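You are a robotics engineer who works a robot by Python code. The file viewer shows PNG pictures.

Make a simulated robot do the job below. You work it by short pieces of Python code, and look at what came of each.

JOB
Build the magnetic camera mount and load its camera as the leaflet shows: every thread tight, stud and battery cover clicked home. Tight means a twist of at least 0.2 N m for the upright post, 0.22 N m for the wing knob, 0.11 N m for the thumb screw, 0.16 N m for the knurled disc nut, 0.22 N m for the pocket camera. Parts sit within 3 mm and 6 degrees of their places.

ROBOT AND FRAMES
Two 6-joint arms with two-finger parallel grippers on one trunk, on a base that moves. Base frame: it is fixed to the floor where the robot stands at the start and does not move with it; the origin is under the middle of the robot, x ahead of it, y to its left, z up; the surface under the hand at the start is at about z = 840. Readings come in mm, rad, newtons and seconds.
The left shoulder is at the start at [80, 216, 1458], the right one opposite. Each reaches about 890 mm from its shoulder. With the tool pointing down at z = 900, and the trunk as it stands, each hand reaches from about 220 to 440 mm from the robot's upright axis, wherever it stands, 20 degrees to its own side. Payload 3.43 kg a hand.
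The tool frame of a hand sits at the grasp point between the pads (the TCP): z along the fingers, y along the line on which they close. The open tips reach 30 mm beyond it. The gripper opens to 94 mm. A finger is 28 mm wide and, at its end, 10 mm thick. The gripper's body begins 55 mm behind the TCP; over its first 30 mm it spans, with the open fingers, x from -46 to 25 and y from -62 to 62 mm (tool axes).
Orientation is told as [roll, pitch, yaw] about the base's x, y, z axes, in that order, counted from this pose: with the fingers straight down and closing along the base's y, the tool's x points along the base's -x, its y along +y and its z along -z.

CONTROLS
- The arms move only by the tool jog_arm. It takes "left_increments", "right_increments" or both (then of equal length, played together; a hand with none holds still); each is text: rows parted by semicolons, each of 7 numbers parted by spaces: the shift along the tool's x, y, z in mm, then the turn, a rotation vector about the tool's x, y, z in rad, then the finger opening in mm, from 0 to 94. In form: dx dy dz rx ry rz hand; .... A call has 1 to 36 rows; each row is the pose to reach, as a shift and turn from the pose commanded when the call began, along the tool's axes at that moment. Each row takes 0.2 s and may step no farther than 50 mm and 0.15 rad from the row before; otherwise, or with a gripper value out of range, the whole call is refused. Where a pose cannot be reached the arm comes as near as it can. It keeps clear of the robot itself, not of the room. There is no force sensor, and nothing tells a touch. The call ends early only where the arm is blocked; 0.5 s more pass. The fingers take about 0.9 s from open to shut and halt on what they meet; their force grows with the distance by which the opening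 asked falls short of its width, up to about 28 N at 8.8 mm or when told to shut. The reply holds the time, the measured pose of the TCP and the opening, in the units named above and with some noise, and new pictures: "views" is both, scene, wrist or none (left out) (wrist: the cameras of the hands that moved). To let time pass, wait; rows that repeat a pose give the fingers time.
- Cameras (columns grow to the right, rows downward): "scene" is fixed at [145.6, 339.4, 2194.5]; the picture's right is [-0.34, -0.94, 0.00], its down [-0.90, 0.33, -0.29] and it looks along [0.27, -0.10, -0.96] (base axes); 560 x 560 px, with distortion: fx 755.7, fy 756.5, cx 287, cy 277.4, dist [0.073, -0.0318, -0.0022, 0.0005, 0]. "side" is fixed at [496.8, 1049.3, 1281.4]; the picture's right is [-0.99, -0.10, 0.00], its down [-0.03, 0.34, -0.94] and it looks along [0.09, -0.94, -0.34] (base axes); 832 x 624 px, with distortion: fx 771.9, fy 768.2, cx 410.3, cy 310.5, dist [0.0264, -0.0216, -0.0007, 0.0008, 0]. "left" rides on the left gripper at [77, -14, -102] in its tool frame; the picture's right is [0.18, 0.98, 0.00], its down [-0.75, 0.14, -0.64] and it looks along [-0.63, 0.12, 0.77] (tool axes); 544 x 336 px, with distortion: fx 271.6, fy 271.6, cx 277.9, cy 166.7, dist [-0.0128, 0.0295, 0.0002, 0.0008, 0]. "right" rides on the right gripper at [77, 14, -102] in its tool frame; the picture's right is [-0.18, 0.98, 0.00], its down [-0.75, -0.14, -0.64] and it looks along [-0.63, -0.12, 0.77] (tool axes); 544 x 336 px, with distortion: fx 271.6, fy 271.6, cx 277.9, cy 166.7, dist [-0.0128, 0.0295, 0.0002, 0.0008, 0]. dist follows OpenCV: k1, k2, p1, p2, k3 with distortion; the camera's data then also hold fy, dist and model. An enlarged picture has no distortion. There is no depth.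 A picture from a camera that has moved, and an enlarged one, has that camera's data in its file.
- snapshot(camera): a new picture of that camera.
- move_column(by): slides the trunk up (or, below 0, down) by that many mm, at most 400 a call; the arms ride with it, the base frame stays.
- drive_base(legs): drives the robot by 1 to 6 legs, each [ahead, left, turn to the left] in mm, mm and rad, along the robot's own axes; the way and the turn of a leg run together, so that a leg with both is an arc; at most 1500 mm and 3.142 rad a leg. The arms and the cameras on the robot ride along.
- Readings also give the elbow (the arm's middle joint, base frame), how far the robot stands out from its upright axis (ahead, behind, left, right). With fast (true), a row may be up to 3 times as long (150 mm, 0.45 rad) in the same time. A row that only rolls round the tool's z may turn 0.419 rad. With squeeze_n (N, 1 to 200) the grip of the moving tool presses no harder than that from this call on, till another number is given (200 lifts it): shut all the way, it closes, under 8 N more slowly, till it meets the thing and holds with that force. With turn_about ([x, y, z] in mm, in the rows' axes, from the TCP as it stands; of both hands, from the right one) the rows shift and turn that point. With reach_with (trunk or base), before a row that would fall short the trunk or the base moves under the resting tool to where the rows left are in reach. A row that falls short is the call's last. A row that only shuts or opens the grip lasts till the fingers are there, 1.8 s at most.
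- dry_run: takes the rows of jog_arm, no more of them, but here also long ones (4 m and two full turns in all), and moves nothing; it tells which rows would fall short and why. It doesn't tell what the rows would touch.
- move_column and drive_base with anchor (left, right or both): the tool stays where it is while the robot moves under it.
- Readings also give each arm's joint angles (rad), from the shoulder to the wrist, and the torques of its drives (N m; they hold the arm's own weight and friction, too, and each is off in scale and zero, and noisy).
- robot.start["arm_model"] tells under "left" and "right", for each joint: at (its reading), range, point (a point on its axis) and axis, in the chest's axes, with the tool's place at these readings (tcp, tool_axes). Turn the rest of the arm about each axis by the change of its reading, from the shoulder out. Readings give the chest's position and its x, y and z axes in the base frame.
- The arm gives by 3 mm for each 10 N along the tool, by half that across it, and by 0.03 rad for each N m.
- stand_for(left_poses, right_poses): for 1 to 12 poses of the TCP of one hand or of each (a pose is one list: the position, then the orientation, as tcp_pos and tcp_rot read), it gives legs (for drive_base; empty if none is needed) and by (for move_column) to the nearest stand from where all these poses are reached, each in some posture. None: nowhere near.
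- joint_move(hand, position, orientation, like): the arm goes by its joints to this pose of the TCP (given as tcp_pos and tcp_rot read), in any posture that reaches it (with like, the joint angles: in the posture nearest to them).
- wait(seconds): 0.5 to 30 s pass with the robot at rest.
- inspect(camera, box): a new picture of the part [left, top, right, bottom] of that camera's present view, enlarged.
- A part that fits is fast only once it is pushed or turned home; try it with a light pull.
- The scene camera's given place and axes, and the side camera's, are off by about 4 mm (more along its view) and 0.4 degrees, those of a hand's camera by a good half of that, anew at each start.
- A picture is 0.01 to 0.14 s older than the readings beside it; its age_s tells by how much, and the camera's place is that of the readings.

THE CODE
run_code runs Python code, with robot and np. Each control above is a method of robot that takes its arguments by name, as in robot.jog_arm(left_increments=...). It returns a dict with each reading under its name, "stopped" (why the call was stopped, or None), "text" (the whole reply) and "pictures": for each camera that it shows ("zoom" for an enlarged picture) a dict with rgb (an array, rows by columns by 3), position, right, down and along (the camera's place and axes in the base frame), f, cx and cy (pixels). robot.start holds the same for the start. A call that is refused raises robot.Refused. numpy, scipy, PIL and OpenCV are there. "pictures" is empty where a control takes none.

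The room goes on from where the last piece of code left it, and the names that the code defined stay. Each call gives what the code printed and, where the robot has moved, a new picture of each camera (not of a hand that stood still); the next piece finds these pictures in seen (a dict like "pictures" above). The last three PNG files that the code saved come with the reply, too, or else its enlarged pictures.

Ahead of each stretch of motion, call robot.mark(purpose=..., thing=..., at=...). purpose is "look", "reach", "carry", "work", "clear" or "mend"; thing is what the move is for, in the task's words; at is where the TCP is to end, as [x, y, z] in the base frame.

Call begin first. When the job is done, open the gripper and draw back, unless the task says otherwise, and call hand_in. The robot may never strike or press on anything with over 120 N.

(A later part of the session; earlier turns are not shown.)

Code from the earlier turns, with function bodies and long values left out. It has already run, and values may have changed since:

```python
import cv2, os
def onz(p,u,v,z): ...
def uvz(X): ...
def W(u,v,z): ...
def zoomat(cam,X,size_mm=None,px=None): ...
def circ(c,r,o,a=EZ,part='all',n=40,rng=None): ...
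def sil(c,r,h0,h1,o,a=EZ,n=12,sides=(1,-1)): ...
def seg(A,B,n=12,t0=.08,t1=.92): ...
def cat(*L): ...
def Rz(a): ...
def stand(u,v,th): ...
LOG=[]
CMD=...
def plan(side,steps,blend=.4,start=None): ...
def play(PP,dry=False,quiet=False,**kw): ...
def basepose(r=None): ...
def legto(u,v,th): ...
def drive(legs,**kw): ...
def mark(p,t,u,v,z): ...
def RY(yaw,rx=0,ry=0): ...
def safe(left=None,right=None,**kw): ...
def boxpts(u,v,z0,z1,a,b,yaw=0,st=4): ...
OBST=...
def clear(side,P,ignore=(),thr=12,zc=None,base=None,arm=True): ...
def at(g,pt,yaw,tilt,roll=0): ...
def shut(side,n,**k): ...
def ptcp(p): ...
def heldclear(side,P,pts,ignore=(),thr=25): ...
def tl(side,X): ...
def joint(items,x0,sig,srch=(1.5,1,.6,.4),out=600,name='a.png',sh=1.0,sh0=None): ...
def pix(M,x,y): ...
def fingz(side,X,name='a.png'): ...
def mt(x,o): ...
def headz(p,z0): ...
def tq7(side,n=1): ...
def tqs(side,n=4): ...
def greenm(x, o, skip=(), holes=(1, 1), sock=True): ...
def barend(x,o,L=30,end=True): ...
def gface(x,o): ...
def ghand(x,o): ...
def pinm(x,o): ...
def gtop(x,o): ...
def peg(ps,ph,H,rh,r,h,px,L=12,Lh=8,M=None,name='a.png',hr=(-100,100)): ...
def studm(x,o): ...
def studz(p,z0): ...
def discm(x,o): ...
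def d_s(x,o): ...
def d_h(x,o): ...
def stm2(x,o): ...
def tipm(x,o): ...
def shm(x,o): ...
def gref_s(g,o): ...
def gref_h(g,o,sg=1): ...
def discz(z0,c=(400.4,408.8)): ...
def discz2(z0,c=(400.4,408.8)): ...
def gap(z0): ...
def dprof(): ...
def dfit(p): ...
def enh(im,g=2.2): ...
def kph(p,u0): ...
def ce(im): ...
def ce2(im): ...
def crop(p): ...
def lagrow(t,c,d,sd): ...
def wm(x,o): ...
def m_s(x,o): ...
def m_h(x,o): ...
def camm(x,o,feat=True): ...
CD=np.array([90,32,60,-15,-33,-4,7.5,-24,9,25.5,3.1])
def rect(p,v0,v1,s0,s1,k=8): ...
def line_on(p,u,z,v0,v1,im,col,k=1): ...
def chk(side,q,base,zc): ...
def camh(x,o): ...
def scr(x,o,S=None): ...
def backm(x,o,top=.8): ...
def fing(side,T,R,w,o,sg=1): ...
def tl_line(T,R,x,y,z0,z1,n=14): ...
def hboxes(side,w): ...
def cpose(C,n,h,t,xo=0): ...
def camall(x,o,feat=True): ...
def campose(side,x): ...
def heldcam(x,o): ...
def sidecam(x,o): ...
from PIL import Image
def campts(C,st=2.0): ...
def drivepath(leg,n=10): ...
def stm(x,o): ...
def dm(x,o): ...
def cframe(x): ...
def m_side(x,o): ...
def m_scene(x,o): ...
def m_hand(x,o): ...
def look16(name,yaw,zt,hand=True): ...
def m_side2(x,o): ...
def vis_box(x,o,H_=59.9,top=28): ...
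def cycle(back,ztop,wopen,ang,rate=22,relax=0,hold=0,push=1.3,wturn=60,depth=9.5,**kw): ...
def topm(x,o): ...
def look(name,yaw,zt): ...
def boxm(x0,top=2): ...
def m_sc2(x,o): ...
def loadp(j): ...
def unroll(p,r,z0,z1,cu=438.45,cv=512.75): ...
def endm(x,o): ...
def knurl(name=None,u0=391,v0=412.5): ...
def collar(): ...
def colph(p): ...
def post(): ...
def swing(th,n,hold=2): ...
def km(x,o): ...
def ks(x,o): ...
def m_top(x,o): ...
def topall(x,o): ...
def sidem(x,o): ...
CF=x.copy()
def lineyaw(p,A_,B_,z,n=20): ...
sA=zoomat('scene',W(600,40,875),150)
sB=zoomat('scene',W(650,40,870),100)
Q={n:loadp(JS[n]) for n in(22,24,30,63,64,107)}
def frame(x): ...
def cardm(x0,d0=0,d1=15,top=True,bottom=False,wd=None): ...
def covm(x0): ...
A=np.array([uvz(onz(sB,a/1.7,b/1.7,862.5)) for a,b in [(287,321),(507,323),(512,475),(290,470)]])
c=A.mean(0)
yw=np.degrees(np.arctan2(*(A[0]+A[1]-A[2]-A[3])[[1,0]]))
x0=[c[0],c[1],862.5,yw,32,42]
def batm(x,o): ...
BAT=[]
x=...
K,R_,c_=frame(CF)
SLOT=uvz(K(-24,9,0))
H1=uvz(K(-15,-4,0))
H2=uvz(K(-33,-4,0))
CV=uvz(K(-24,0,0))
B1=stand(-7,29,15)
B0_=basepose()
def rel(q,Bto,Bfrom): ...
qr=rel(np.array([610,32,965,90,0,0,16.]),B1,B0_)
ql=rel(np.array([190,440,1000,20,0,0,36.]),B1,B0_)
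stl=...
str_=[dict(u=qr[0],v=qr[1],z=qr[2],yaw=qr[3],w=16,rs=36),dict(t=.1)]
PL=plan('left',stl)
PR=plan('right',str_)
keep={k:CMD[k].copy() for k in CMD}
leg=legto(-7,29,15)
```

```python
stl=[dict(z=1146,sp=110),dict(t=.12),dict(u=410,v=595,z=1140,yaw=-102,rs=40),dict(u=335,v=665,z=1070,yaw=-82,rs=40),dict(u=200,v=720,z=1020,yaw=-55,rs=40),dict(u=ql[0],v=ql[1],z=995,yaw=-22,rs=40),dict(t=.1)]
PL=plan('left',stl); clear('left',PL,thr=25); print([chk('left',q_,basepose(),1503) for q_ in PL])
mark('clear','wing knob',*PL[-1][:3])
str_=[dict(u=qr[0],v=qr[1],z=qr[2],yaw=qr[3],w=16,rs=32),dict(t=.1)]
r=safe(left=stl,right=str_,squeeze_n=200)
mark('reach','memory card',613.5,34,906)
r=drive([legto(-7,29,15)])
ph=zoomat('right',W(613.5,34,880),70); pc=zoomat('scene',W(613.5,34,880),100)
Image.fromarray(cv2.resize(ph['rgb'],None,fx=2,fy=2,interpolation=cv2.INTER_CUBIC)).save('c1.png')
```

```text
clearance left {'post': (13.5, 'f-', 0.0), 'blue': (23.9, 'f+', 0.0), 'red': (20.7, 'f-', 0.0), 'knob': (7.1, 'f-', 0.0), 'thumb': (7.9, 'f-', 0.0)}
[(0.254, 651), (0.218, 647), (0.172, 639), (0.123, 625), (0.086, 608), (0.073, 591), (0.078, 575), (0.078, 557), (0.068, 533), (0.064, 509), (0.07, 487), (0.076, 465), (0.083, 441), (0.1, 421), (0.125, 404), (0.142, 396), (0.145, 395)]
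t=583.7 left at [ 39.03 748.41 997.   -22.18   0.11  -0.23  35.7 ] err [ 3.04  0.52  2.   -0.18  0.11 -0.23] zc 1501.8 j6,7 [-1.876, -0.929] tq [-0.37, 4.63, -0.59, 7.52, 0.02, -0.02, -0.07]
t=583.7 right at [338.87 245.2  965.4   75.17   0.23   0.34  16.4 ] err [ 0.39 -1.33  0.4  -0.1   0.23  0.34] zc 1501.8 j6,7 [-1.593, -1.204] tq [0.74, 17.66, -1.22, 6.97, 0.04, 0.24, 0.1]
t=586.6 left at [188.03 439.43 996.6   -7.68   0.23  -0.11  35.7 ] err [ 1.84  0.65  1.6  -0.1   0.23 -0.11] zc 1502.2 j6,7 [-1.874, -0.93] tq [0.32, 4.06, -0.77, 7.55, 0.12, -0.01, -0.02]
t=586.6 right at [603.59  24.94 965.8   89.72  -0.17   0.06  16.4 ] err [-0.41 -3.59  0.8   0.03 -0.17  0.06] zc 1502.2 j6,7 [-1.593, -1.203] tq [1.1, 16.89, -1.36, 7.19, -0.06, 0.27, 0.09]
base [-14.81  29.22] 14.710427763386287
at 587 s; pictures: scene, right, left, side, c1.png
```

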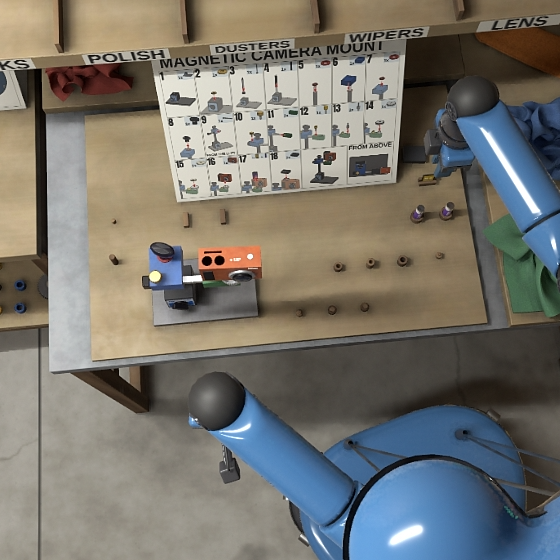

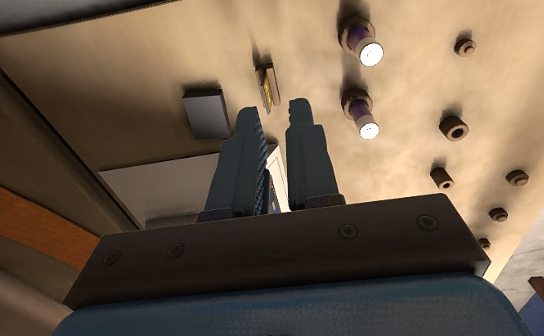

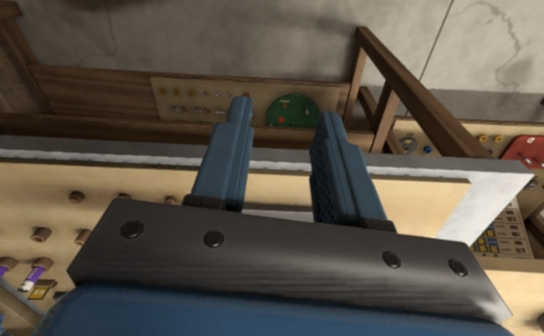

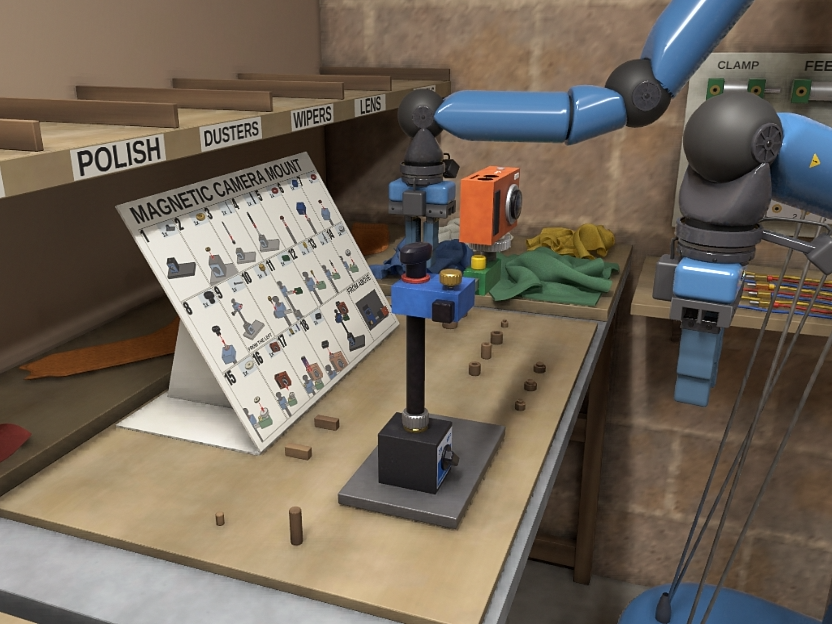

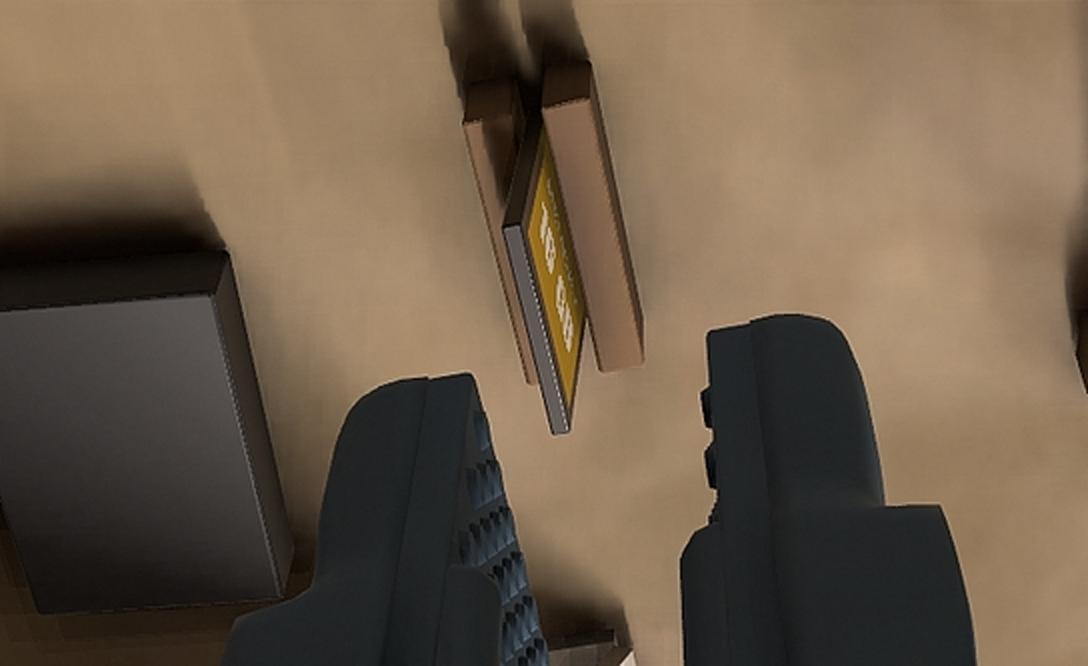

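```python
print(sorted([(rr[s+'_width'],s,t) for t,cm,rr in LOG for s in('left','right')])[:6])
def cardtop(x,o):
    K,R,c=frame(x); t=1.05; w=12
    return cat(seg(K(t,-w,0),K(t,w,0),14),seg(K(-t,-w,0),K(-t,w,0),14),seg(K(-t,-w,0),K(t,-w,0),3,.3,.7),seg(K(-t,w,0),K(t,w,0),3,.3,.7),seg(K(t,-w,0),K(t,-w,14),7),seg(K(-t,w,0),K(-t,w,12),7))
x0=[613.8,34.3,884.2,0,0,.9]
x=joint([(ph,cardtop),(Q[30],cardm(x0))],x0,[1,1,.15,3,.2,2],srch=(2.5,1.5,1,.6,.4),name='c2.png',sh=3,out=600,sh0={'right':[0,0,0]})
e=tl('right',x); print('in tool',e); T_,Rt=ptcp(ph); Rc=Rt.T@RY(*x[3:6]); print(Rc.round(3))
B=basepose()
for nm,q in [('slot hi',[*SLOT[:2],1217,87,0,0]),('slot lo',[*SLOT[:2],1184,87,0,0]),('h1 hi',[*H1[:2],1234,0,0,0]),('h2 hi',[*H2[:2],1234,0,0,0]),('h2 lo',[*H2[:2],1188,0,0,0]),('press',[*CV[:2],1185,0,0,0]),('cover',list(at([670.4,50.8,853.5],[14,0,30],-6.2,25).values()))]:
    print(nm,chk('right',np.array(q,float),B,1502))
```

```text
[(4.6, 'right', 357.2), (4.6, 'right', 360.3), (4.6, 'right', 362.2), (4.6, 'right', 363.3), (4.6, 'right', 364.6), (11.3, 'left', 53.9)]
fit [613.53  33.91 884.2    0.43   0.09   2.34] shift {'right': array([ 0.86, -0.12, -3.87])} rms 0.11 (74, 74)
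in tool [-10.75 -11.27  85.39]
[[-0.01 -1.    0.  ]
 [-1.    0.01 -0.04]
 [ 0.04 -0.   -1.  ]]
slot hi (0.185, 664)
slot lo (0.267, 669)
h1 hi (0.075, 649)
h2 hi (0.168, 666)
h2 lo (0.281, 672)
press (0.241, 665)
cover (0.564, 672)
at 587 s; pictures: c2.png
```

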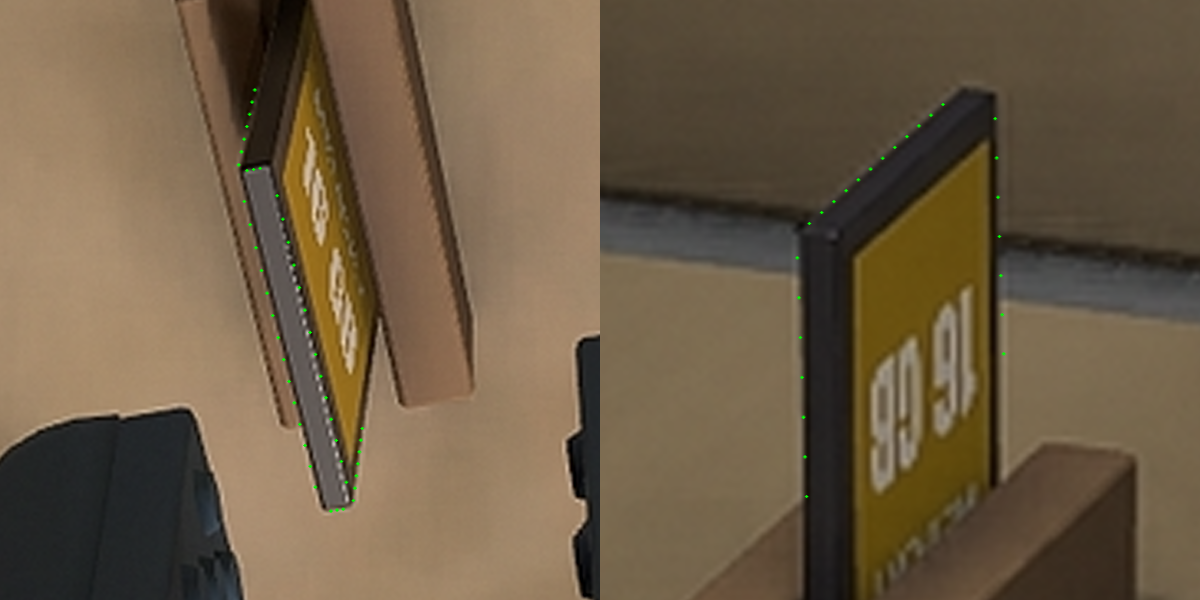

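```python
for i,(t,cm,rr) in enumerate(LOG):
    if 345<t<400: print(i,t,cm['right'].round(1),rr['right_width'])
print(robot.start['text'][:1500])
```

```text
132 345.1 [458.5 164.4 906.3  20.    0.2   0.    0. ] 12.5
133 348.3 [ 399.8  443.6 1125.5   20.     0.     0.     0. ] 12.5
134 350.2 [ 400.4  444.  1100.8   20.    -0.4    0.1    0. ] 12.5
135 351.2 [ 400.4  444.  1100.8   20.    -0.4    0.1   22. ] 21.9
136 354.4 [458.3 104.3 945.   20.    0.    0.   24. ] 23.9
137 356.3 [459.2 103.7 915.5  20.    0.    0.   14. ] 17.6
138 357.2 [459.2 103.7 915.5  20.    0.    0.    0. ] 4.6
139 360.3 [ 400.4  409.9 1132.5   20.     0.     0.     0. ] 4.6
140 362.2 [ 401.6  410.3 1115.    20.     0.     0.     0. ] 4.6
141 363.3 [ 401.6  410.3 1109.    20.     0.     0.     0. ] 4.6
142 364.6 [ 401.6  410.3 1117.9   20.     0.     0.     0. ] 4.6
143 365.3 [ 401.6  410.3 1116.9   20.     0.     0.    16. ] 16.3
144 369.0 [ 519.8  322.5 1045.   110.     0.     0.    56. ] 59.7
145 371.1 [519.8 322.5 917.  110.    0.    0.   56. ] 56.4
146 372.5 [521.  322.9 883.9 110.    0.    0.   51. ] 51.5
147 374.1 [521.  322.9 883.9 110.    0.    0.    0. ] 42.2
148 376.3 [ 521.   322.9 1013.9  110.     0.     0.     0. ] 42.2
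149 379.8 [ 402.6  410.3 1139.3  202.     0.     0.     0. ] 42.2
150 381.3 [ 401.2  410.1 1131.1  202.     0.     0.     0. ] 42.2
151 385.3 [ 401.2  410.1 1129.9 -131.     0.     0.     0. ] 42.2
152 386.1 [ 401.2  410.1 1126.9 -131.     0.     0.     0. ] 42.2
153 390.8 [ 401.4  410.1 1115.9  202.     0.     0.     0. ] 42.2
154 394.8 [ 401.4  410.1 1116.4 -133.     0.     0.     0. ] 42.2
time: 0.0
left_tcp_pos: [399.8, 446.4, 999.4]
left_tcp_rot: [0.0, 0.001, 0.0]
left_width: 94.1
left_joint angles: [0.623, 0.152, 0.0, 1.852, 0.0, -2.004, -0.623]
left_joint torques: [-0.12, 11.0, -1.02, 7.45, 0.01, -0.01, -0.01]
left_elbow: [154.3, 271.1, 1103.6]
right_tcp_pos: [554.4, -43.8, 1000.3]
right_tcp_rot: [0.001, -0.001, -0.001]
right_width: 94.2
right_joint angles: [-0.347, 0.447, 0.0, 1.422, 0.0, -1.869, 0.347]
right_joint torques: [0.98, 16.62, -1.25, 7.0, 0.1, 0.21, 0.06]
right_elbow: [260.5, -152.3, 1147.7]
trunk travel left (down, up): [-789.0, 51.0]
robot x, y, heading: [1.5, 0.5, 0.003]
stands out: [603.0, 332.0, 508.0, 305.0]
chest position: [-0.3, 0.7, 1457.6]
chest axes: [[1.0, 0.0, -0.0002], [0.0, 1.0, -0.0001], [0.0002, 0.0001, 1.0]]
at 587 s; pictures: none, as the robot has not moved
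```

```python
st=[dict(du=10.7,dv=9.0,z=925,yaw=90.3,w=14,sp=120),dict(z=906.2,sp=70),dict(t=.25)]
P=plan('right',st,blend=.3); clear('right',P,thr=20)
r=safe(right=st,blend=.3)
ph=zoomat('right',W(613.5,34,880),50); pc=zoomat('scene',W(613.5,34,880),100)
Image.fromarray(cv2.resize(ph['rgb'],None,fx=2,fy=2,interpolation=cv2.INTER_CUBIC)).save('c3.png')
```

```text
clearance right {'card': (3.7, 'f+', 3.0)}
t=588.0 right at [613.82  33.69 906.1   89.89  -0.06   0.23  14.2 ] err [-0.88 -3.84 -0.1  -0.41 -0.06  0.23] zc 1501.9 j6,7 [-1.33, -1.197] tq [0.93, 17.99, -1.23, 6.7, 0.02, 0.13, 0.06]
at 588 s; pictures: scene, right, side, c3.png
```

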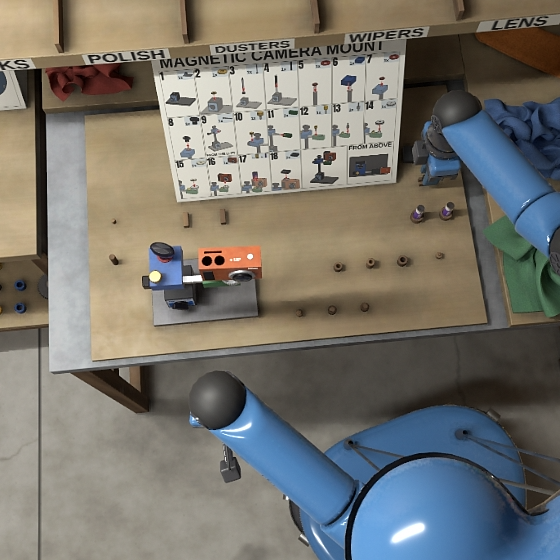

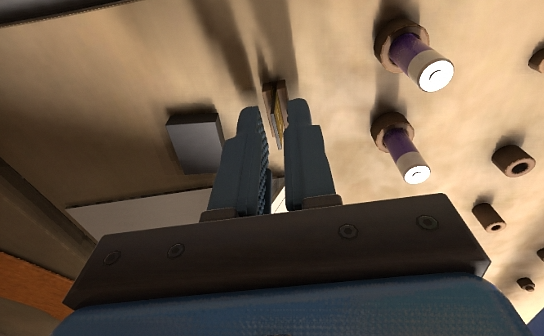

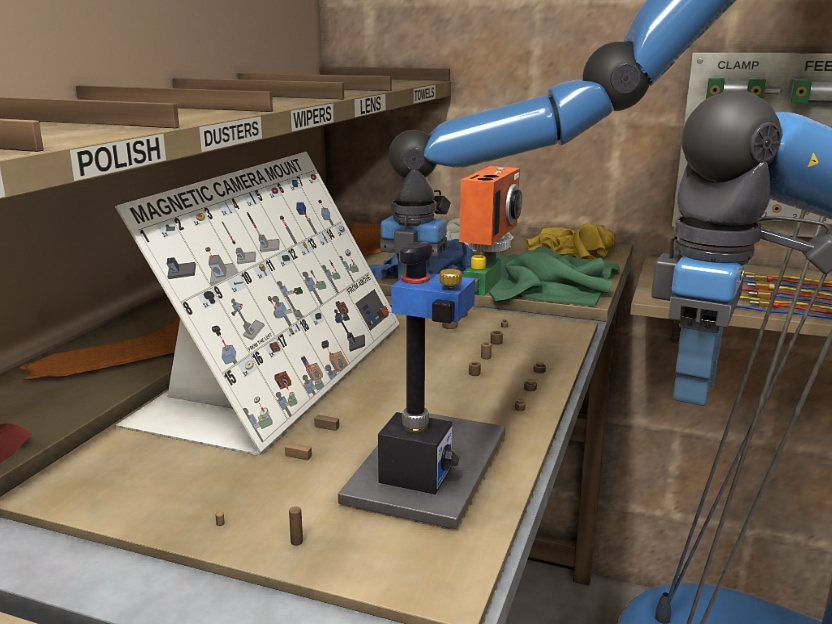

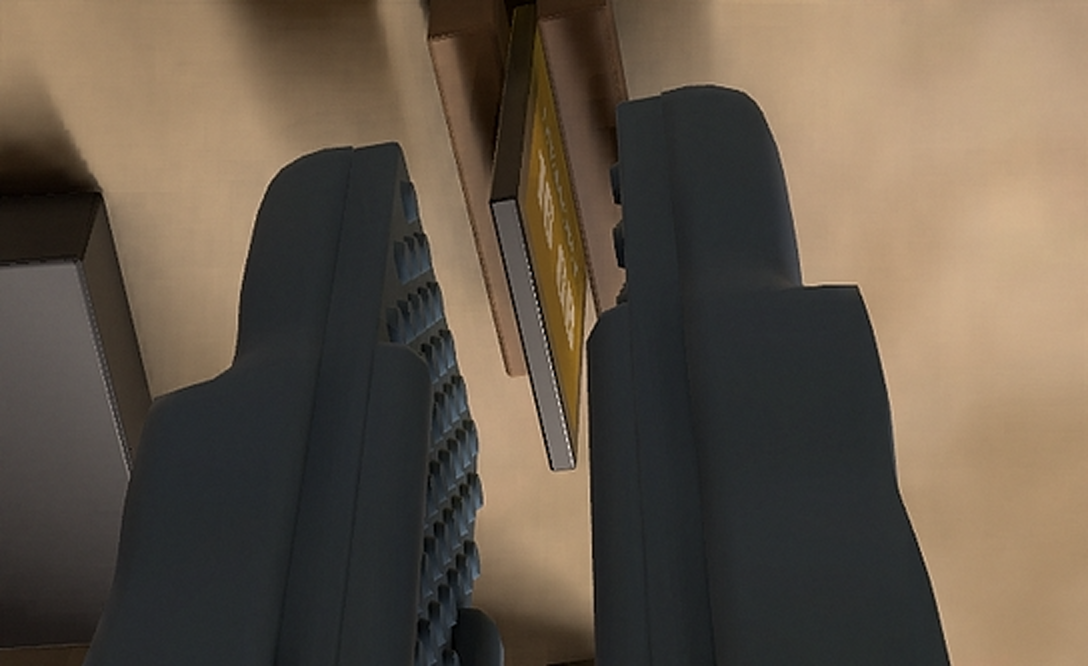

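```python
x0=[613.6,34,884.2,0.4,0,1.5]
def cardtop2(x,o):
    K,R,c=frame(x); t=1.05; w=12
    return cat(seg(K(t,-w,0),K(t,w,0),14),seg(K(-t,-w,0),K(-t,w,0),14),seg(K(-t,-w,0),K(t,-w,0),3,.3,.7),seg(K(-t,w,0),K(t,w,0),3,.3,.7),seg(K(t,-w,0),K(t,-w,16),7),seg(K(-t,w,0),K(-t,w,10),5))
x=joint([(ph,cardtop2)],x0,[.01,.01,.01,3,.2,2],srch=(2,1.5,1,.6,.4),name='c4.png',sh=1.5,out=600)
e=tl('right',x); print('in tool',e); T_,Rt=ptcp(ph); Rc=Rt.T@RY(*x[3:6]); print(Rc.round(3))
```

```text
fit [613.6   34.   884.2    0.2   -0.02   2.98] shift {'right': array([ 0.68, -0.36, -2.53])} rms 0.09 (46, 46)
in tool [-1.96 -0.92 24.86]
[[-0.   -1.    0.  ]
 [-1.    0.   -0.05]
 [ 0.05 -0.   -1.  ]]
at 588 s; pictures: c4.png
```

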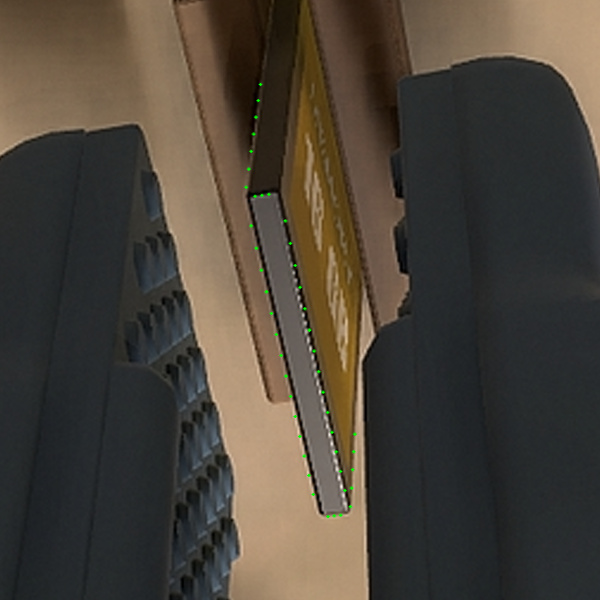

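```python
r=shut('right',15)
ph=zoomat('right',W(613.5,34,880),50)
Image.fromarray(cv2.resize(ph['rgb'],None,fx=2,fy=2,interpolation=cv2.INTER_CUBIC)).save('c5.png')
```

```text
t=589.5 right at [613.54  33.2  906.2   90.41  -0.     0.06   1.2 ] err [-1.16 -4.33  0.    0.11 -0.    0.06] zc 1501.9 j6,7 [-1.332, -1.204] tq [1.56, 19.78, -1.28, 7.25, -0.19, 0.77, 0.07]
at 590 s; pictures: scene, right, side, c5.png
```

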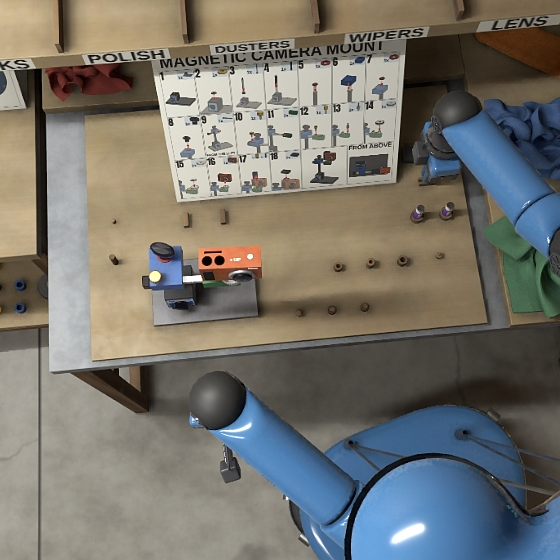

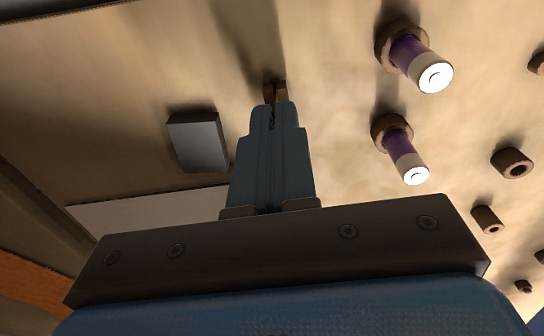

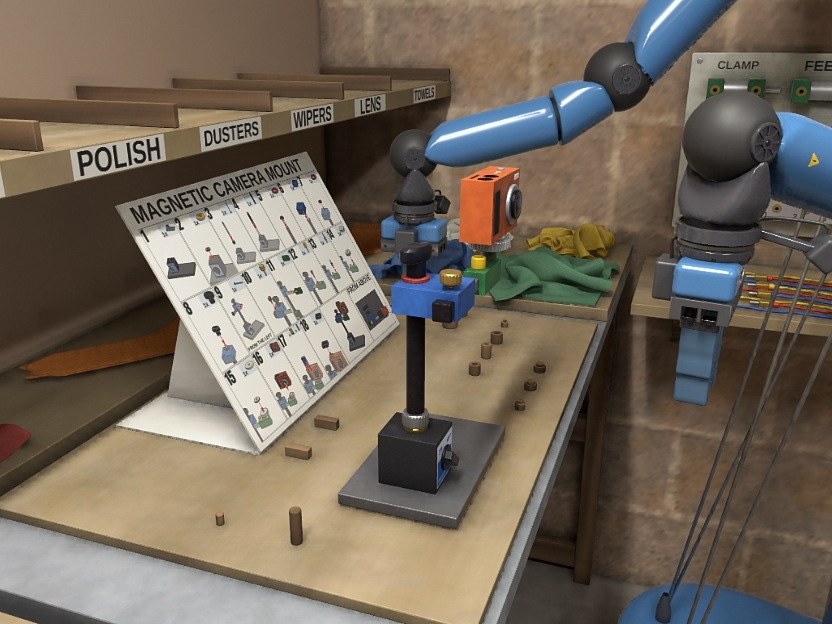

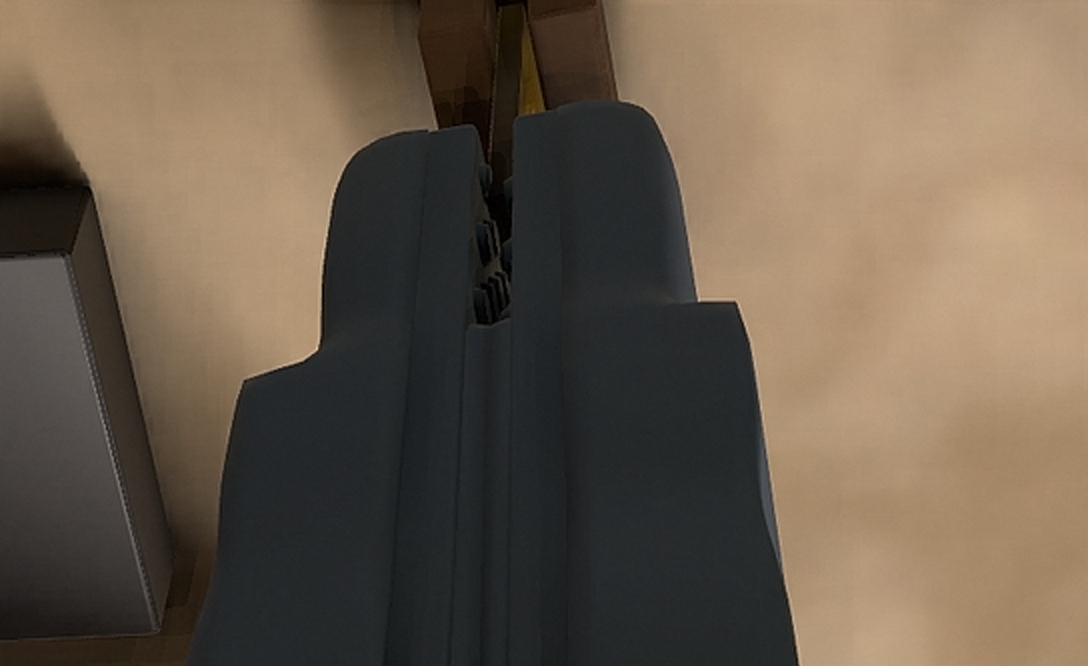

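```python
OB_card=OBST.pop('card')
off=np.array([-.9,-3.8,0])
tgt=SLOT-off
st=[dict(du=-.5,dz=20,sp=70),dict(z=960,sp=160),dict(u=610,v=110,z=1050,sp=220),dict(u=565,v=290,z=1170,yaw=88),dict(u=470,v=400,z=1218,yaw=87.3),dict(u=tgt[0],v=tgt[1],z=1215.5,yaw=87.3,sp=130),dict(t=.3)]
P=plan('right',st); print(len(P)); clear('right',P,thr=30)
HC=np.array([[a,b,c] for a in(-12,-6,0,6,12) for b in(-1,1) for c in(30,42,54)],float); heldclear('right',P,HC,thr=20)
print([chk('right',q_,basepose(),1502) for q_ in P])
mark('carry','memory card',SLOT[0],SLOT[1],1187)
r=safe(right=st)
ps=zoomat('side',W(405,430,1165),60); pc=zoomat('scene',W(405,430,1160),100); ph=zoomat('right',W(408,432,1160),50)
Image.fromarray(ps['rgb']).save('c6.png'); Image.fromarray(pc['rgb']).save('c7.png'); Image.fromarray(cv2.resize(ph['rgb'],None,fx=2,fy=2,interpolation=cv2.INTER_CUBIC)).save('c8.png')
```

```text
20
clearance right {'table': (27.8, 'f+', 0.0)}
held {'table': (5.1, np.float64(0.0)), 'camera': (6.6, np.float64(17.3))}
[(0.67, 661), (0.615, 654), (0.522, 641), (0.42, 628), (0.334, 620), (0.263, 616), (0.214, 615), (0.182, 618), (0.163, 625), (0.157, 634), (0.161, 644), (0.162, 650), (0.163, 654), (0.18, 661), (0.203, 667), (0.215, 669), (0.225, 670), (0.233, 671), (0.235, 671), (0.235, 671)]
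t=593.6 right at [ 411.86  431.3  1215.4    87.14   -0.06   -0.11    1.2 ] err [ 2.52 -5.03 -0.1  -0.16 -0.06 -0.11] zc 1501.9 j6,7 [-1.808, -0.408] tq [1.14, 24.52, -1.22, 7.05, 0.13, 0.22, 0.01]
at 594 s; pictures: scene, right, side, c6.png, c7.png, c8.png
```

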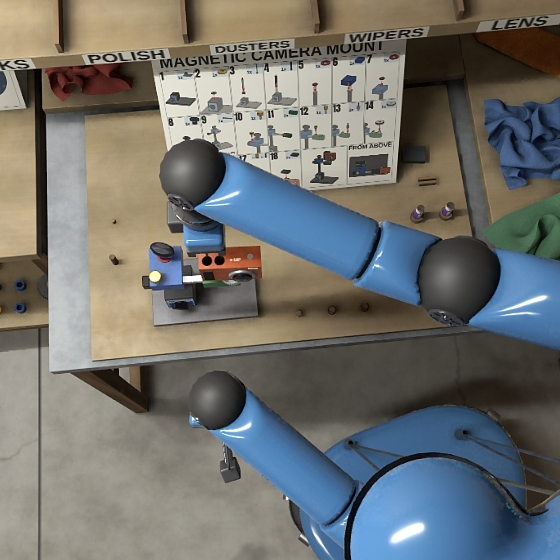

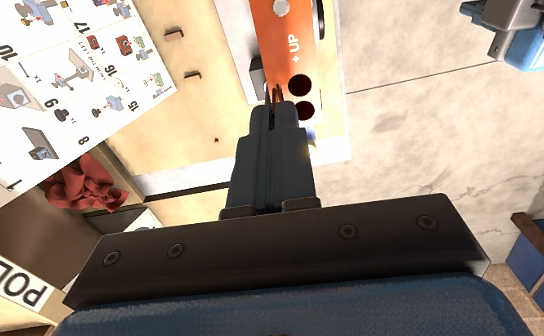

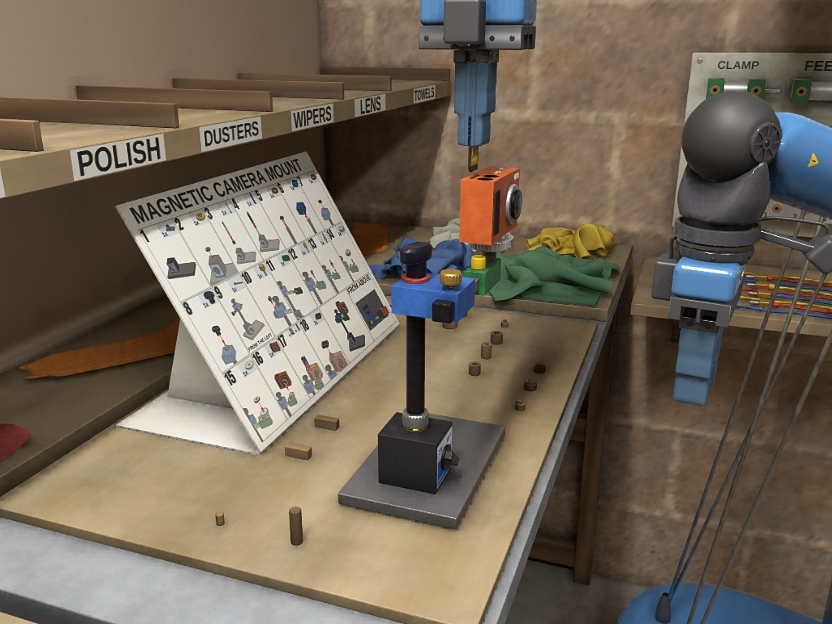

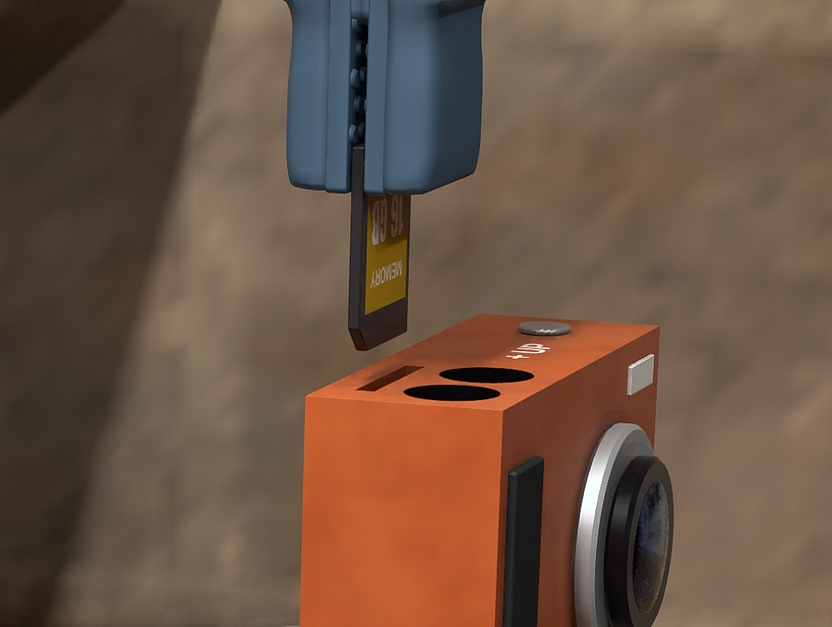

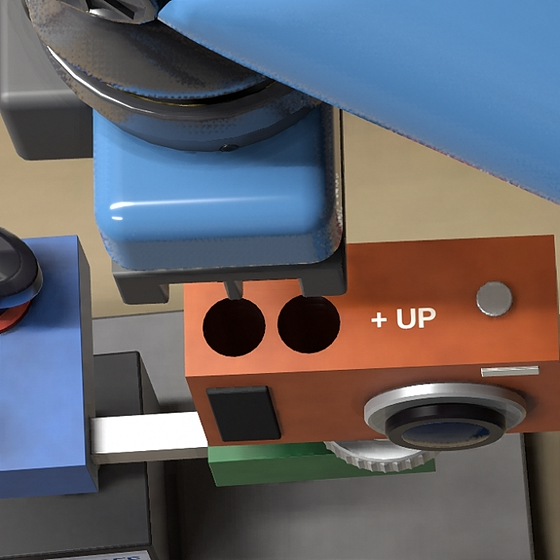

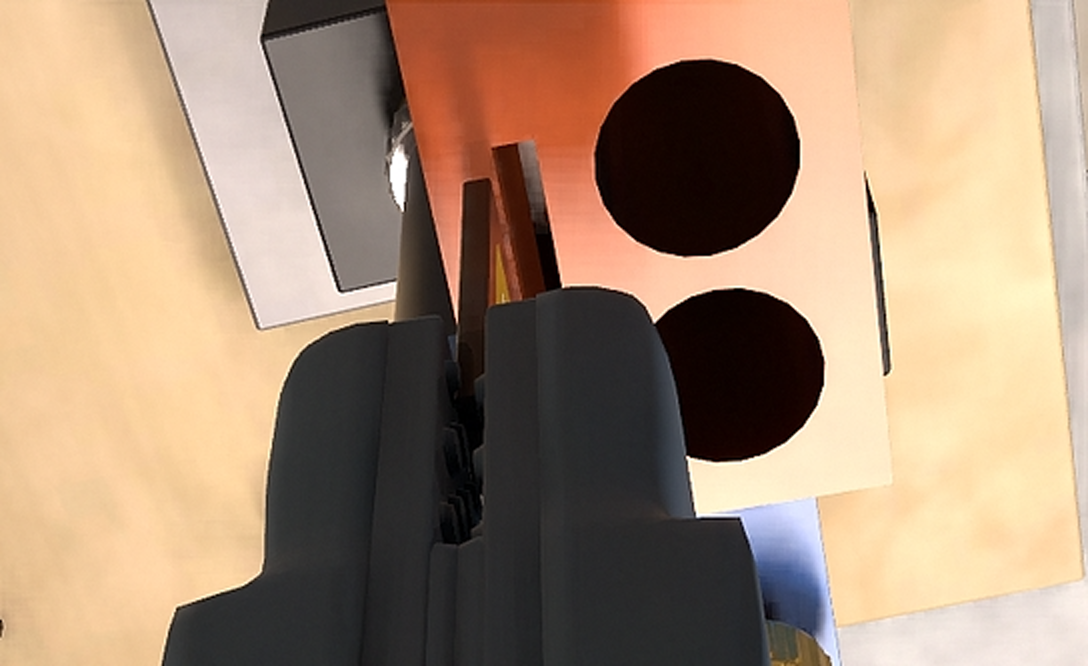

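```python
def cam_s(x,o):
    K,R,c=frame(x); g=CD; s0=lambda a,b: K(g[7]+a*g[9]/2,g[8]+b*g[10]/2,0)
    return cat(seg(K(-45,16,0),K(-20,16,0),6),seg(K(5,16,0),K(45,16,0),6),seg(K(45,16,0),K(45,-16,0),8),seg(K(-45,16,0),K(-45,16,35),8),seg(K(-45,-16,0),K(-45,-16,35),8),seg(K(45,-16,0),K(45,-16,15),4),
      circ(K(g[3],g[5],0),g[6],o,R[:,2],n=16),circ(K(g[4],g[5],0),g[6],o,R[:,2],n=16),seg(s0(-1,-1),s0(1,-1),8),seg(s0(-1,1),s0(1,1),8),seg(s0(-1,-1),s0(-1,1),2,.3,.7),seg(s0(1,-1),s0(1,1),2,.3,.7))
def cam_h(x,o):
    K,R,c=frame(x); g=CD; s0=lambda a,b: K(g[7]+a*g[9]/2,g[8]+b*g[10]/2,0)
    return cat(seg(K(-22,16,0),K(-3,16,0),8),seg(K(-45,-16,0),K(-45,-3,0),6),seg(K(-45,-16,0),K(-3,-16,0),8),circ(K(g[3],g[5],0),g[6],o,R[:,2],n=20),circ(K(g[4],g[5],0),g[6],o,R[:,2],n=16,rng=(-60,200)),
      seg(s0(1,-1),s0(0,-1),6),seg(s0(1,1),s0(.4,1),4),seg(s0(1,-1),s0(1,1),3,.25,.75))
def card_s(x,o,dm=9):
    K,R,c=frame(x); t=1.05; w=12
    return cat(seg(K(t,w,dm),K(t,w,27),10),seg(K(-t,-w,dm),K(-t,-w,32),10),seg(K(-t,-w,32),K(-t,w-5,32),10),seg(K(-t,w-4,32),K(t,w-4,32),2,.3,.7))
def card_h(x,o):
    K,R,c=frame(x); t=1.05; w=12
    return cat(seg(K(t,-w,12),K(t,-w,32),10),seg(K(t,-w,32),K(-t,-w,32),4,.25,.75),seg(K(-t,-w,32),K(-t,-w+9,32),6))
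ms=lambda x,o: cat(cam_s(x[:6],o),card_s(x[6:],o)); mh=lambda x,o: cat(cam_h(x[:6],o),card_h(x[6:],o))
x0=[*CF,411,431.5,1193.2,-2.8,0,0]
x=joint([(ps,ms),(ph,mh)],x0,[.3,.3,.3,.3,.2,.2,2,2,1.5,1,.7,1],srch=(2,1.2,.8,.5,.35),name='c9.png',sh=2,out=800)
def rep_card(x):
    Kc,Rc,cc=frame(x[:6]); Kd,Rd,cd=frame(x[6:]); s=uvz(Kc(-24,9,0)); b=uvz(Kd(0,0,32))
    print('slot',s,'card bottom',b,'diff',s-b,'lean card',np.degrees(uvz(Rd[:,2])[:2]),'lean cam',np.degrees(uvz(Rc[:,2])[:2]),'yaw diff',x[3]+90-x[9]); return s,b
s_,b_=rep_card(x); print('top in tool',tl('right',x[6:9]))
```

```text
fit [ 398.05  408.95 1154.95  -92.74   -0.11    0.22  410.77  431.71 1192.41   -2.35   -0.23    0.08] shift {'right': array([-0.32, -1.02,  0.72])} rms 0.06 (209, 215)
slot [ 408.19  432.49 1155.03] card bottom [ 410.72  431.58 1160.41] diff [-2.53  0.91 -5.38] lean card [0.09 0.22] lean cam [ 0.1  -0.23] yaw diff -0.3894879919292884
top in tool [-1.16  0.17 23.16]
at 594 s; pictures: c9.png
```

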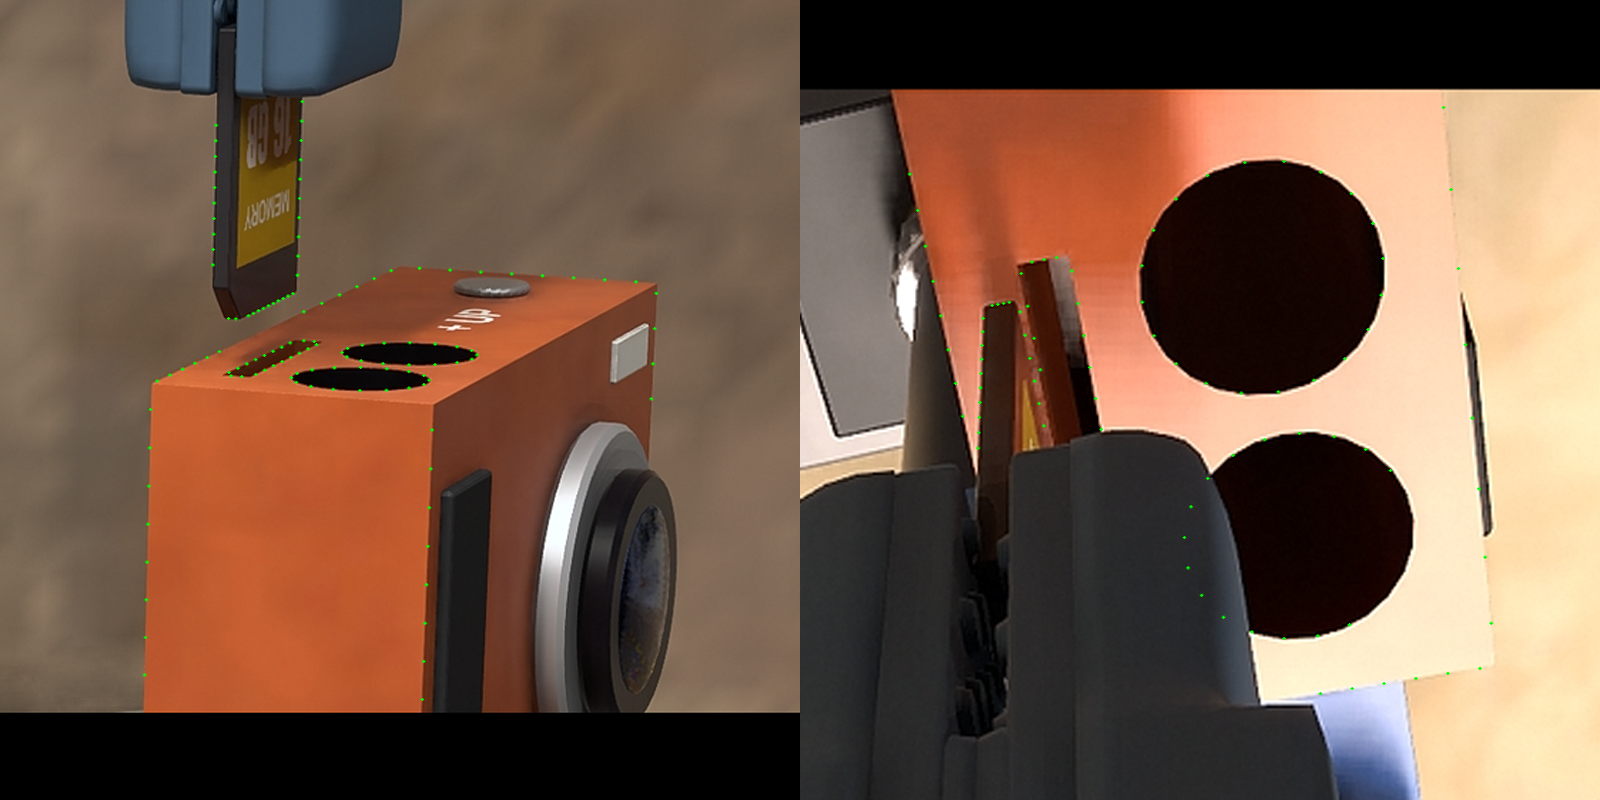

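```python
r=safe(right=[dict(du=-2.53,dv=.91,dz=-4.2,dyaw=-.3,sp=20),dict(t=.35)],blend=.3)
ps=zoomat('side',W(405,430,1165),60); ph=zoomat('right',W(408,432,1160),50)
def cam_h(x,o):
    K,R,c=frame(x); g=CD; s0=lambda a,b: K(g[7]+a*g[9]/2,g[8]+b*g[10]/2,0)
    return cat(seg(K(-22,16,0),K(-3,16,0),8),seg(K(-45,-16,0),K(-45,-5,0),6),seg(K(-45,-16,0),K(-3,-16,0),8),circ(K(g[3],g[5],0),g[6],o,R[:,2],n=20),circ(K(g[4],g[5],0),g[6],o,R[:,2],n=12,rng=(-150,30)),
      seg(s0(1,-1),s0(0.2,-1),6),seg(s0(1,-1),s0(1,1),3,.25,.75))
x0=x+np.array([0]*6+[-2.53,.91,-4.2,-.3,0,0])
x=joint([(ps,ms),(ph,mh)],x0,[.2,.2,.2,.2,.1,.1,1,1,1,.3,.2,.2],srch=(.6,.45,.35),name='d1.png',sh=2,out=800,sh0={'right':[0,-.5,.5]})
s_,b_=rep_card(x); print('top in tool',tl('right',x[6:9]))
```

```text
t=594.7 right at [ 408.04  432.48 1210.9    87.14   -0.06   -0.11    1.2 ] err [ 1.23 -4.77 -0.4   0.14 -0.06 -0.11] zc 1501.9 j6,7 [-1.801, -0.405] tq [1.06, 24.4, -1.27, 7.17, 0.08, 0.24, 0.03]
fit [ 398.02  408.99 1154.96  -92.74   -0.07    0.23  408.13  431.63 1187.7    -2.43   -0.21    0.07] shift {'right': array([-0.09, -0.18,  2.07])} rms 0.07 (198, 207)
slot [ 408.16  432.54 1155.04] card bottom [ 408.08  431.52 1155.7 ] diff [ 0.08  1.02 -0.66] lean card [0.08 0.2 ] lean cam [ 0.06 -0.23] yaw diff -0.3070962745960193
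top in tool [-0.12 -0.23 23.37]
at 595 s; pictures: scene, right, side, d1.png
```

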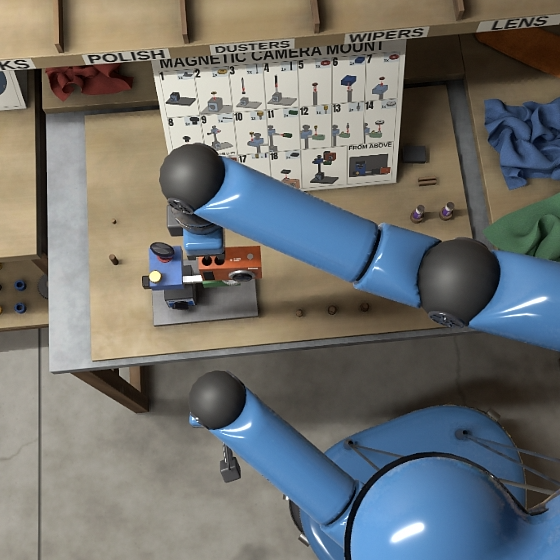

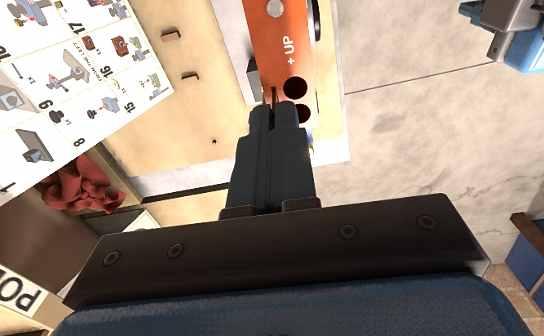

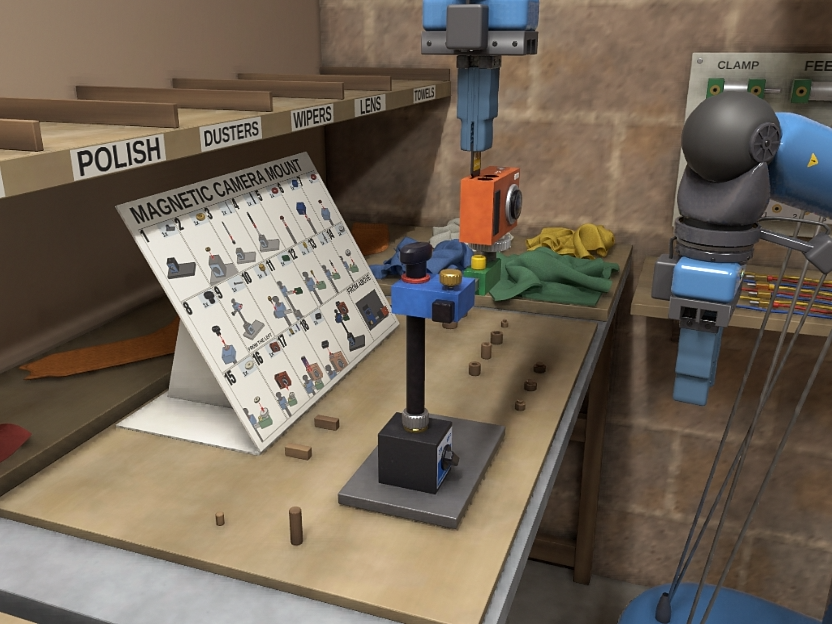

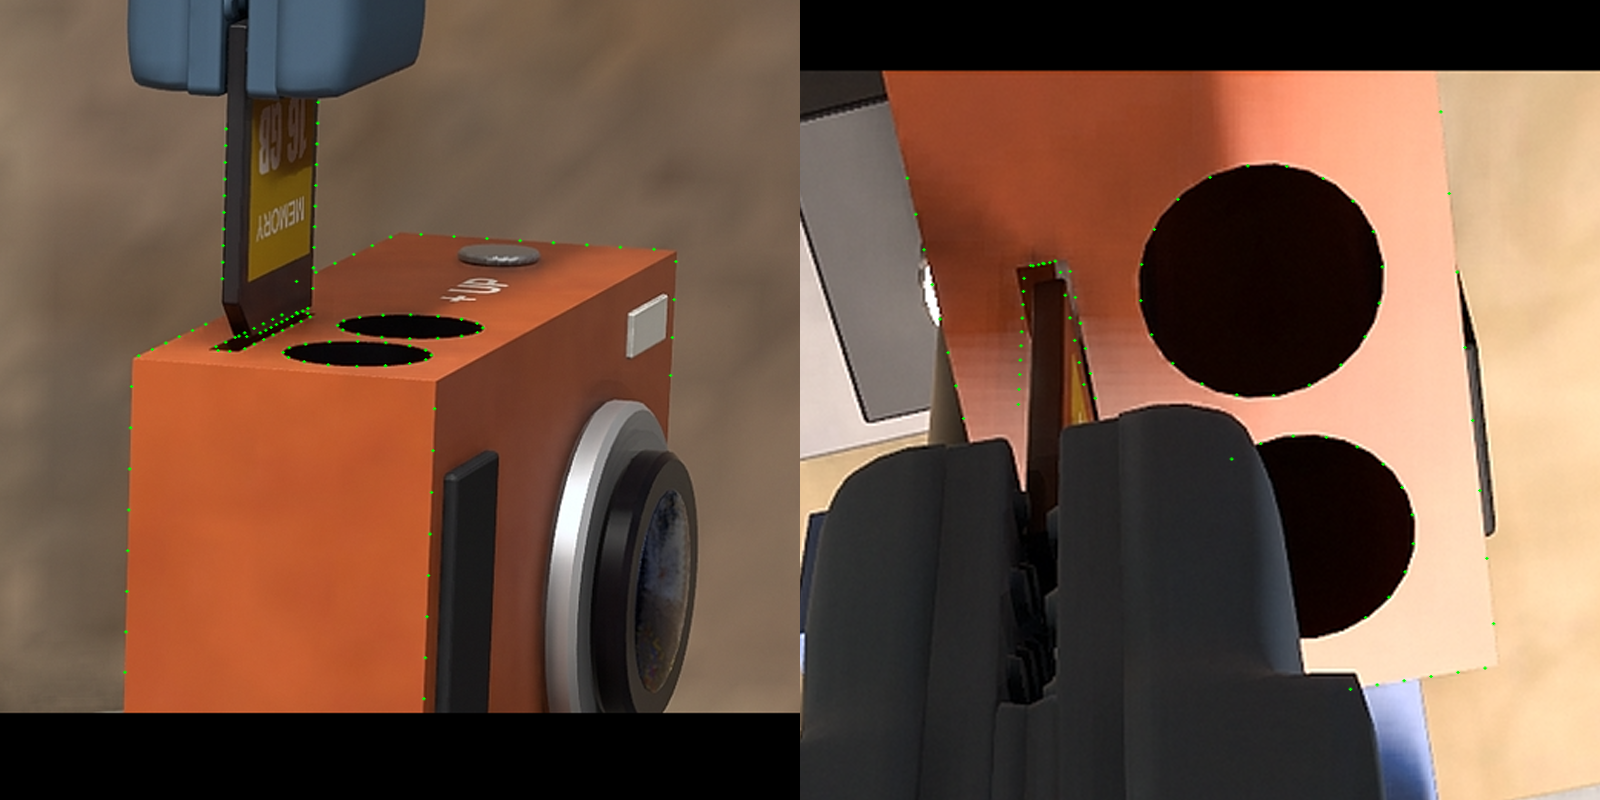

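```python
xc=joint([(ph,cam_h)],[398.05,408.95,1154.95,-92.74,-.11,.22],[.01,.01,.01,.1,.05,.05],srch=(1.5,.8,.5,.35),name='d2.png',sh=2,out=700)
sh=joint.sh['right'].copy(); T_,Rt=ptcp(ph); top=uvz(T_+Rt@np.array([-1.16,.17,23.16]))-sh; print('card top',top)
x0=np.array([*xc,*top,-2.6,-.23,.08])
x=joint([(ps,ms),(ph,mh)],x0,[.1,.1,.1,.1,.05,.05,.3,.3,.3,.2,.1,.1],srch=(.3,.25),name='d3.png',sh=.2,out=800,sh0={'right':list(sh)})
s_,b_=rep_card(x); print('top in tool',tl('right',x[6:9]))
```

```text
fit [ 398.05  408.95 1154.95  -92.71   -0.11    0.22] shift {'right': array([-0.1 , -0.14,  2.09])} rms 0.06 (62, 63)
card top [ 407.79  432.65 1187.89]
fit [ 398.05  408.95 1154.95  -92.73   -0.1     0.22  407.84  432.65 1187.88   -2.46   -0.22    0.08] shift {'right': array([-0.12, -0.14,  2.08])} rms 0.06 (200, 207)
slot [ 408.18  432.5  1155.03] card bottom [ 407.79  432.53 1155.88] diff [ 0.39 -0.04 -0.85] lean card [0.09 0.22] lean cam [ 0.09 -0.23] yaw diff -0.272771332743718
top in tool [-1.16  0.13 23.18]
at 595 s; pictures: d2.png, d3.png
```

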